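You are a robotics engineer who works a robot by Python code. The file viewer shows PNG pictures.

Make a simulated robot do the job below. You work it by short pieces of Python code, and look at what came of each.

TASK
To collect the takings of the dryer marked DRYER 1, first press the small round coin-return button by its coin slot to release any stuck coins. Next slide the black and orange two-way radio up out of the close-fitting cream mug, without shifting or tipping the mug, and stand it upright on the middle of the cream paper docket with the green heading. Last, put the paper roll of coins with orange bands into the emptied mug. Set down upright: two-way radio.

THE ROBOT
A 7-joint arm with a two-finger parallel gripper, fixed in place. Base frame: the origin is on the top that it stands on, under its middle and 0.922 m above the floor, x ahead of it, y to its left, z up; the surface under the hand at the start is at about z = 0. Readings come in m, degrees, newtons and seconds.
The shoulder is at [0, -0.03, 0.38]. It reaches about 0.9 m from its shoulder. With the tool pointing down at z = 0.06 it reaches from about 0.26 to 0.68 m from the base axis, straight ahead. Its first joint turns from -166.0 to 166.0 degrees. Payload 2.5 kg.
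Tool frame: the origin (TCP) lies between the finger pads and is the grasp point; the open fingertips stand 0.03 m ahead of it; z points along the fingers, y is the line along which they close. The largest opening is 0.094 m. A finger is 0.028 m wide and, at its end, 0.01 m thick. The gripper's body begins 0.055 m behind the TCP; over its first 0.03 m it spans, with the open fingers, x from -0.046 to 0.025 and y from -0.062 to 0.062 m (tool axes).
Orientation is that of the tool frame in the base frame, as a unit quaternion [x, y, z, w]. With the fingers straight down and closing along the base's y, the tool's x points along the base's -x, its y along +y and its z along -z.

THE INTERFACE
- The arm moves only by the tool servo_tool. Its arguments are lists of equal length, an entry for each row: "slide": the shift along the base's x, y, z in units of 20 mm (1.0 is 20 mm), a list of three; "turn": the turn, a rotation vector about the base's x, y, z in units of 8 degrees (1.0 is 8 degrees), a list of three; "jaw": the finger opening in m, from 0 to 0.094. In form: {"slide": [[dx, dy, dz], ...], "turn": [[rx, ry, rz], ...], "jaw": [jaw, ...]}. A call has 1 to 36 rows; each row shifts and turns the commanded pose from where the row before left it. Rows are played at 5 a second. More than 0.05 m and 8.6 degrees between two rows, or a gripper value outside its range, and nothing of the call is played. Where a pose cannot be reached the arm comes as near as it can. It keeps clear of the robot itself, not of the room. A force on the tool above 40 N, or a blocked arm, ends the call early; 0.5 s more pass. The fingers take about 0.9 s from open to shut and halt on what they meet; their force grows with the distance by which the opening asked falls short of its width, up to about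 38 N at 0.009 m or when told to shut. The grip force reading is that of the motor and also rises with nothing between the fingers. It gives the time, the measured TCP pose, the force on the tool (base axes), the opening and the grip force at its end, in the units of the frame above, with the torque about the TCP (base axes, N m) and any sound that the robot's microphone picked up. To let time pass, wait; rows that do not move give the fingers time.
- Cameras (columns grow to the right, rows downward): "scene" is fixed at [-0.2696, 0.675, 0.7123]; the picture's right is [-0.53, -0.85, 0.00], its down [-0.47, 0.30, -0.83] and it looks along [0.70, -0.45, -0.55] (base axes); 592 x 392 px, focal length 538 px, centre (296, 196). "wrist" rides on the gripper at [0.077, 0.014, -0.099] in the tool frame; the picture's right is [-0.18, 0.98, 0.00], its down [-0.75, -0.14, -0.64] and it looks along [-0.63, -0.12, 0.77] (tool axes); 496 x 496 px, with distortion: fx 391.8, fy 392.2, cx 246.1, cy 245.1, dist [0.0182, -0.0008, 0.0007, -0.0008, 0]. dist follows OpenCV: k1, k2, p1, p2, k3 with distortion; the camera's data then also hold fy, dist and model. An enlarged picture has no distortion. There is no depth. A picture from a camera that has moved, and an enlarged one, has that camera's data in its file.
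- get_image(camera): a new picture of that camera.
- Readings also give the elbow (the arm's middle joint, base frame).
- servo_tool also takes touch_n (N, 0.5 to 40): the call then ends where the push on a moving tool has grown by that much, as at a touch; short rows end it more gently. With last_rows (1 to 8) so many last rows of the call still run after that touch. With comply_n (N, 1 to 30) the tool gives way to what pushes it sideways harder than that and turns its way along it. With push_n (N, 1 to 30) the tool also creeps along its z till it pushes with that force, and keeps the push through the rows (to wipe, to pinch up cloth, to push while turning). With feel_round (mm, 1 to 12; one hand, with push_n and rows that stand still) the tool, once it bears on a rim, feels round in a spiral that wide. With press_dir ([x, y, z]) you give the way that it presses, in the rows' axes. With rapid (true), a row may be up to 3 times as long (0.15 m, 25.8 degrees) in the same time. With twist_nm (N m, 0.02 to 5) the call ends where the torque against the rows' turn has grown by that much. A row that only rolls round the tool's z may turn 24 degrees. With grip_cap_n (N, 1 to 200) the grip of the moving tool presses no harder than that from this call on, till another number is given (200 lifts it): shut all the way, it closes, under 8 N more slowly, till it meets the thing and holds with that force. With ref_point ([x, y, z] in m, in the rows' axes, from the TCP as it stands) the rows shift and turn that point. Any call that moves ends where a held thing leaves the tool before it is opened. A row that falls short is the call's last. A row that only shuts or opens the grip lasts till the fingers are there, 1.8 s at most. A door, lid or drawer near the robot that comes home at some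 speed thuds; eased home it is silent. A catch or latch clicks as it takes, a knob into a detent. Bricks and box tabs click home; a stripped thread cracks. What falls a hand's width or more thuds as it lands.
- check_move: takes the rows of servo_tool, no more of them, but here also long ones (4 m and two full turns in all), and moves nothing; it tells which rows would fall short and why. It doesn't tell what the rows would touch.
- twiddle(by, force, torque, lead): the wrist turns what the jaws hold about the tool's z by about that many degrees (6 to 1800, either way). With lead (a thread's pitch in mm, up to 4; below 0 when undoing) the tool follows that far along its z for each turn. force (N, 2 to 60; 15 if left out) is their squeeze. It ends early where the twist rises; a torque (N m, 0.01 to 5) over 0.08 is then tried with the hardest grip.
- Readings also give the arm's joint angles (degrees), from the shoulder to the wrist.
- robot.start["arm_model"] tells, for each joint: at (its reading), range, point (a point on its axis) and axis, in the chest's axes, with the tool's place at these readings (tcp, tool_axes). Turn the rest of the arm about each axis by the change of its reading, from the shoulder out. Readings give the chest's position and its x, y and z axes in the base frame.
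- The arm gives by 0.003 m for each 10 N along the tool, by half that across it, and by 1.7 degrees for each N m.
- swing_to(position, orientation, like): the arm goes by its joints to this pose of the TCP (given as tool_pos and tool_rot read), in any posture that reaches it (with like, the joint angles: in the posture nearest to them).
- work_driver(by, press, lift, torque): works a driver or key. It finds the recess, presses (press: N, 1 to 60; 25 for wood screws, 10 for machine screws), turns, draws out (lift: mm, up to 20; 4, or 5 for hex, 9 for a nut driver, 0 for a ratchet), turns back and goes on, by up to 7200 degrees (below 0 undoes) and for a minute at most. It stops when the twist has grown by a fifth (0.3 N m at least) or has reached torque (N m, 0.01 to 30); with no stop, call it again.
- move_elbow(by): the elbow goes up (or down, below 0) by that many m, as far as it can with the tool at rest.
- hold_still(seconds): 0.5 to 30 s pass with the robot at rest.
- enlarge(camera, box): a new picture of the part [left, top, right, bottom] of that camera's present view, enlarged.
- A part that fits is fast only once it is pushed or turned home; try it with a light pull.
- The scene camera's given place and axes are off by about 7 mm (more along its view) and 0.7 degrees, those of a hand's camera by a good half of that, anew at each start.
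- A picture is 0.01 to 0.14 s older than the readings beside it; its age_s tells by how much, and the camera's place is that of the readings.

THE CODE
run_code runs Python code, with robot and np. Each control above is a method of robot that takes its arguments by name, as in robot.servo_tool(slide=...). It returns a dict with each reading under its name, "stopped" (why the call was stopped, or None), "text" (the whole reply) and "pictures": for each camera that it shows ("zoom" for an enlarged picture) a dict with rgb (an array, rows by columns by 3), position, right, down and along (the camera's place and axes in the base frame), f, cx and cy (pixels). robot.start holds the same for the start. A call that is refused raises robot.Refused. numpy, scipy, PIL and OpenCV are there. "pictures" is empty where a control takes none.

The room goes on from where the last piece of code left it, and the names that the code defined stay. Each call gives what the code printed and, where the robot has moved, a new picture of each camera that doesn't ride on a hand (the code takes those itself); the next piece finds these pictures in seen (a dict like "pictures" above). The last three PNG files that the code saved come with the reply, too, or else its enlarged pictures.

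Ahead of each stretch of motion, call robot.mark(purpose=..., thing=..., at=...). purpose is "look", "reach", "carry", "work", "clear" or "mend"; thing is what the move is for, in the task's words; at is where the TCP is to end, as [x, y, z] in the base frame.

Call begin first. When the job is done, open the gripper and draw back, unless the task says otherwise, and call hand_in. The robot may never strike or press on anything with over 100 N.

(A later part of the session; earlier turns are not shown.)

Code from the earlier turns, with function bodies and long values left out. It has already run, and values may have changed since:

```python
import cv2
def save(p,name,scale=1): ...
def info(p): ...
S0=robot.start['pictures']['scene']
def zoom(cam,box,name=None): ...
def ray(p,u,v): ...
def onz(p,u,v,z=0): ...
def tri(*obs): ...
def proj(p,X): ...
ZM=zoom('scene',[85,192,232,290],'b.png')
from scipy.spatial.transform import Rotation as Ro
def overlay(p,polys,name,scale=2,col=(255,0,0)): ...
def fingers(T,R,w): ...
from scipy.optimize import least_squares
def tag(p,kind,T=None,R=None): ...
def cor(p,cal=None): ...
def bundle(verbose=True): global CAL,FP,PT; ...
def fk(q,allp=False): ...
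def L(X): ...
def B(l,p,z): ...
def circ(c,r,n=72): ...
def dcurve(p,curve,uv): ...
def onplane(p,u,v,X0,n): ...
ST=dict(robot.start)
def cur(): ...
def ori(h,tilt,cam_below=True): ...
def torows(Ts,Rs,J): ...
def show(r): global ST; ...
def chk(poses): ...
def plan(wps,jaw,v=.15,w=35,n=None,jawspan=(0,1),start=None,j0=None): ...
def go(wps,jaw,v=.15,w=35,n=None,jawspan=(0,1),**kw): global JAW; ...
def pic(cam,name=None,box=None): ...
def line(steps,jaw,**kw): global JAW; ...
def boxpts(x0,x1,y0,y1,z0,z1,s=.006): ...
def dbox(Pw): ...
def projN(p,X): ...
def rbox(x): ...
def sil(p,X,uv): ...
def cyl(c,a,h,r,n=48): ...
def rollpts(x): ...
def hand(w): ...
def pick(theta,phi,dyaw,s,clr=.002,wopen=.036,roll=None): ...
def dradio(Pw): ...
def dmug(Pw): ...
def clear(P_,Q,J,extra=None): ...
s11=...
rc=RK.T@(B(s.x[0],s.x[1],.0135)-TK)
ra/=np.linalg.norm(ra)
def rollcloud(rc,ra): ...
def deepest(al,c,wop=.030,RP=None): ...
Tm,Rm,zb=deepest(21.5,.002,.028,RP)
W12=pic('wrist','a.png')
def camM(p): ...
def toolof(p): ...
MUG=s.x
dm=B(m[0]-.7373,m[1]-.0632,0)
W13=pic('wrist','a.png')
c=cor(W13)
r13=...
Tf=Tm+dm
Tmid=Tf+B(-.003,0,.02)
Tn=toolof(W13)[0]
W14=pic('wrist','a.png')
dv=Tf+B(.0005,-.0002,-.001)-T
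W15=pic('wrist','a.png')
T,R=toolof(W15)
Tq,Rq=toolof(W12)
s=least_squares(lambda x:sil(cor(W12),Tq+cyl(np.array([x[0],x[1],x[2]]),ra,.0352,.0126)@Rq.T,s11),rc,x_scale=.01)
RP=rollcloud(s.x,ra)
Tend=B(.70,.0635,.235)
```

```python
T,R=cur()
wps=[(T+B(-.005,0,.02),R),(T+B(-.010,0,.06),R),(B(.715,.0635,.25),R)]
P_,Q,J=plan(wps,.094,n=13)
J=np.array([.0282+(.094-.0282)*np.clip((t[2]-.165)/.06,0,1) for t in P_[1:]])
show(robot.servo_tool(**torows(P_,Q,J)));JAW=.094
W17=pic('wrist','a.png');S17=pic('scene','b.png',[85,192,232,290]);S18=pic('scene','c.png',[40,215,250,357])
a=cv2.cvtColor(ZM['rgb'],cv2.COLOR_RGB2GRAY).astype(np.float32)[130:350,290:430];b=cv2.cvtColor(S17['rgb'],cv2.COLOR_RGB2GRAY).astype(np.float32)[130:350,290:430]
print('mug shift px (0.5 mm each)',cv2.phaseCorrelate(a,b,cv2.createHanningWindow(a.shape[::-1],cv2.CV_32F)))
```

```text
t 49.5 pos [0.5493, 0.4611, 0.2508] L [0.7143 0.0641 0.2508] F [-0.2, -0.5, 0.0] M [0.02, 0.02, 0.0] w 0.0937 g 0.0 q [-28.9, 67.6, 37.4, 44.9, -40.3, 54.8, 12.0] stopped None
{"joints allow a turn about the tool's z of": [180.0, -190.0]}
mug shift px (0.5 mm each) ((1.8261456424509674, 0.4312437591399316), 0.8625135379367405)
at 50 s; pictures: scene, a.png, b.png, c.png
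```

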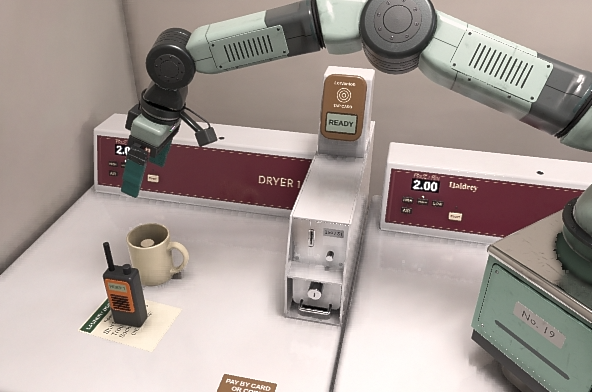

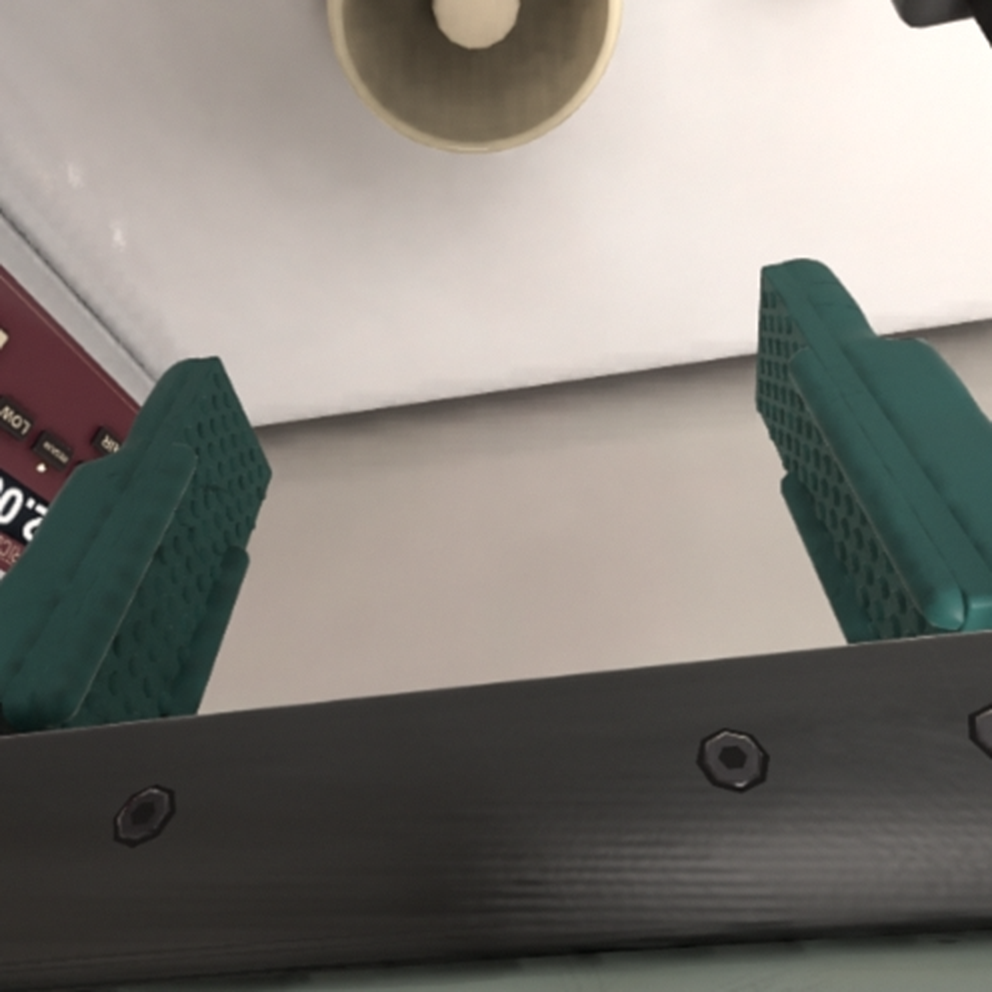

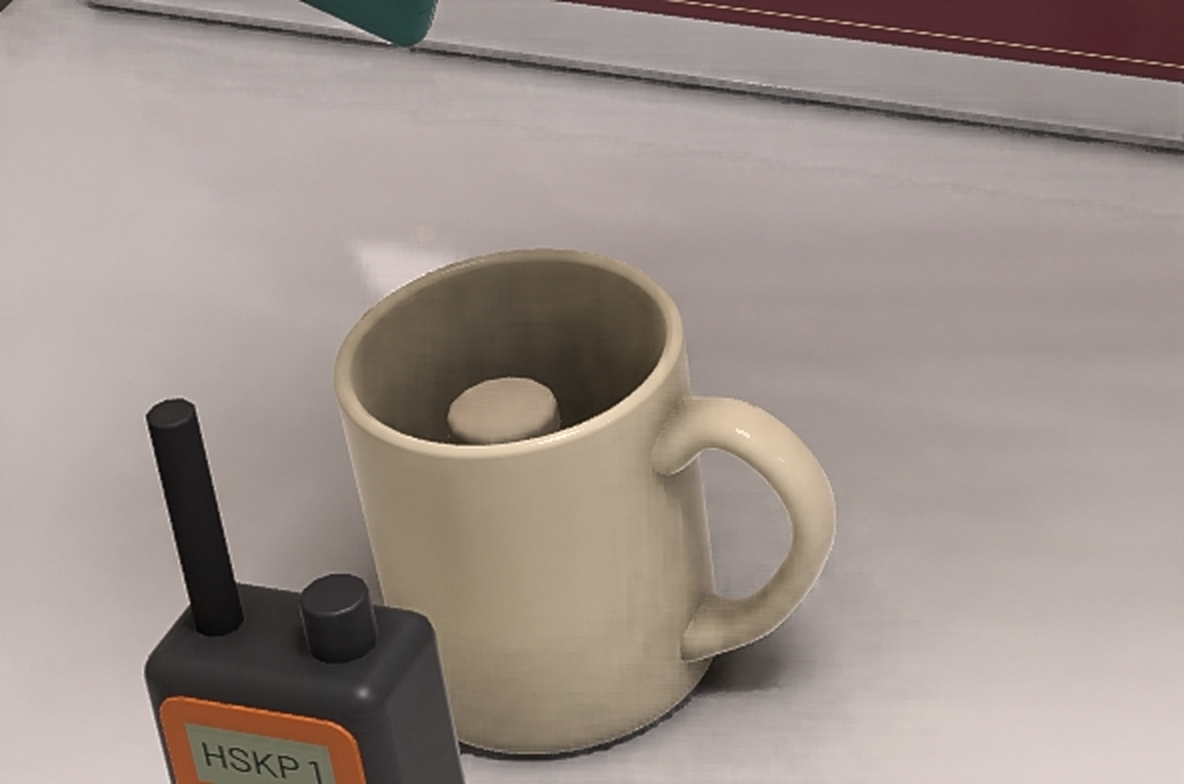

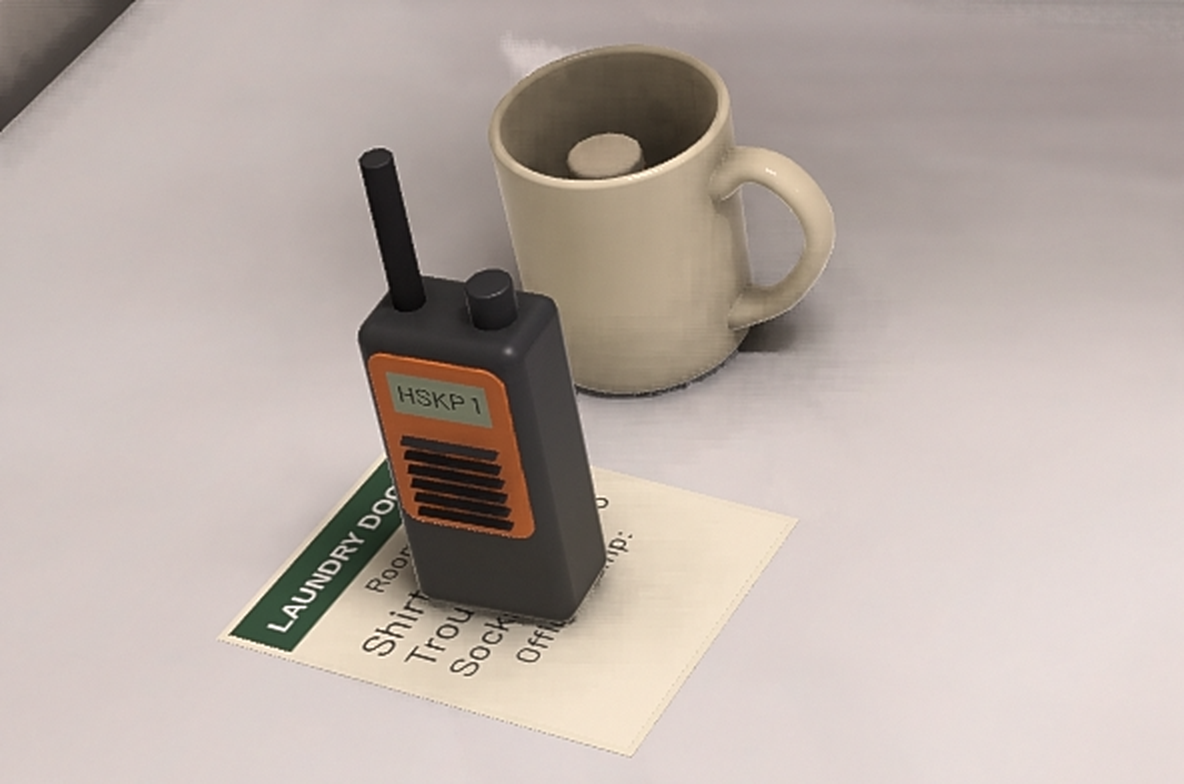

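```python
c=cor(S18)
mid=(onz(c,217/2,638/2,.001)+onz(c,798/2,521/2,.001))/2
fl,fr,br=[onz(c,u/2,v/2,.001) for u,v in[(420,599),(572,622),(609,561)]]
print('docket',L(mid),'radio',L((fl+br)/2),'off mm',1000*np.linalg.norm(mid-(fl+br)/2))
```

```text
docket [ 0.7239 -0.0593  0.001 ] radio [ 0.7233 -0.06    0.001 ] off mm 0.8894673332236207
at 50 s; pictures: none, as the robot has not moved
```

Request:
hand_in()

```text
Handed in.
```

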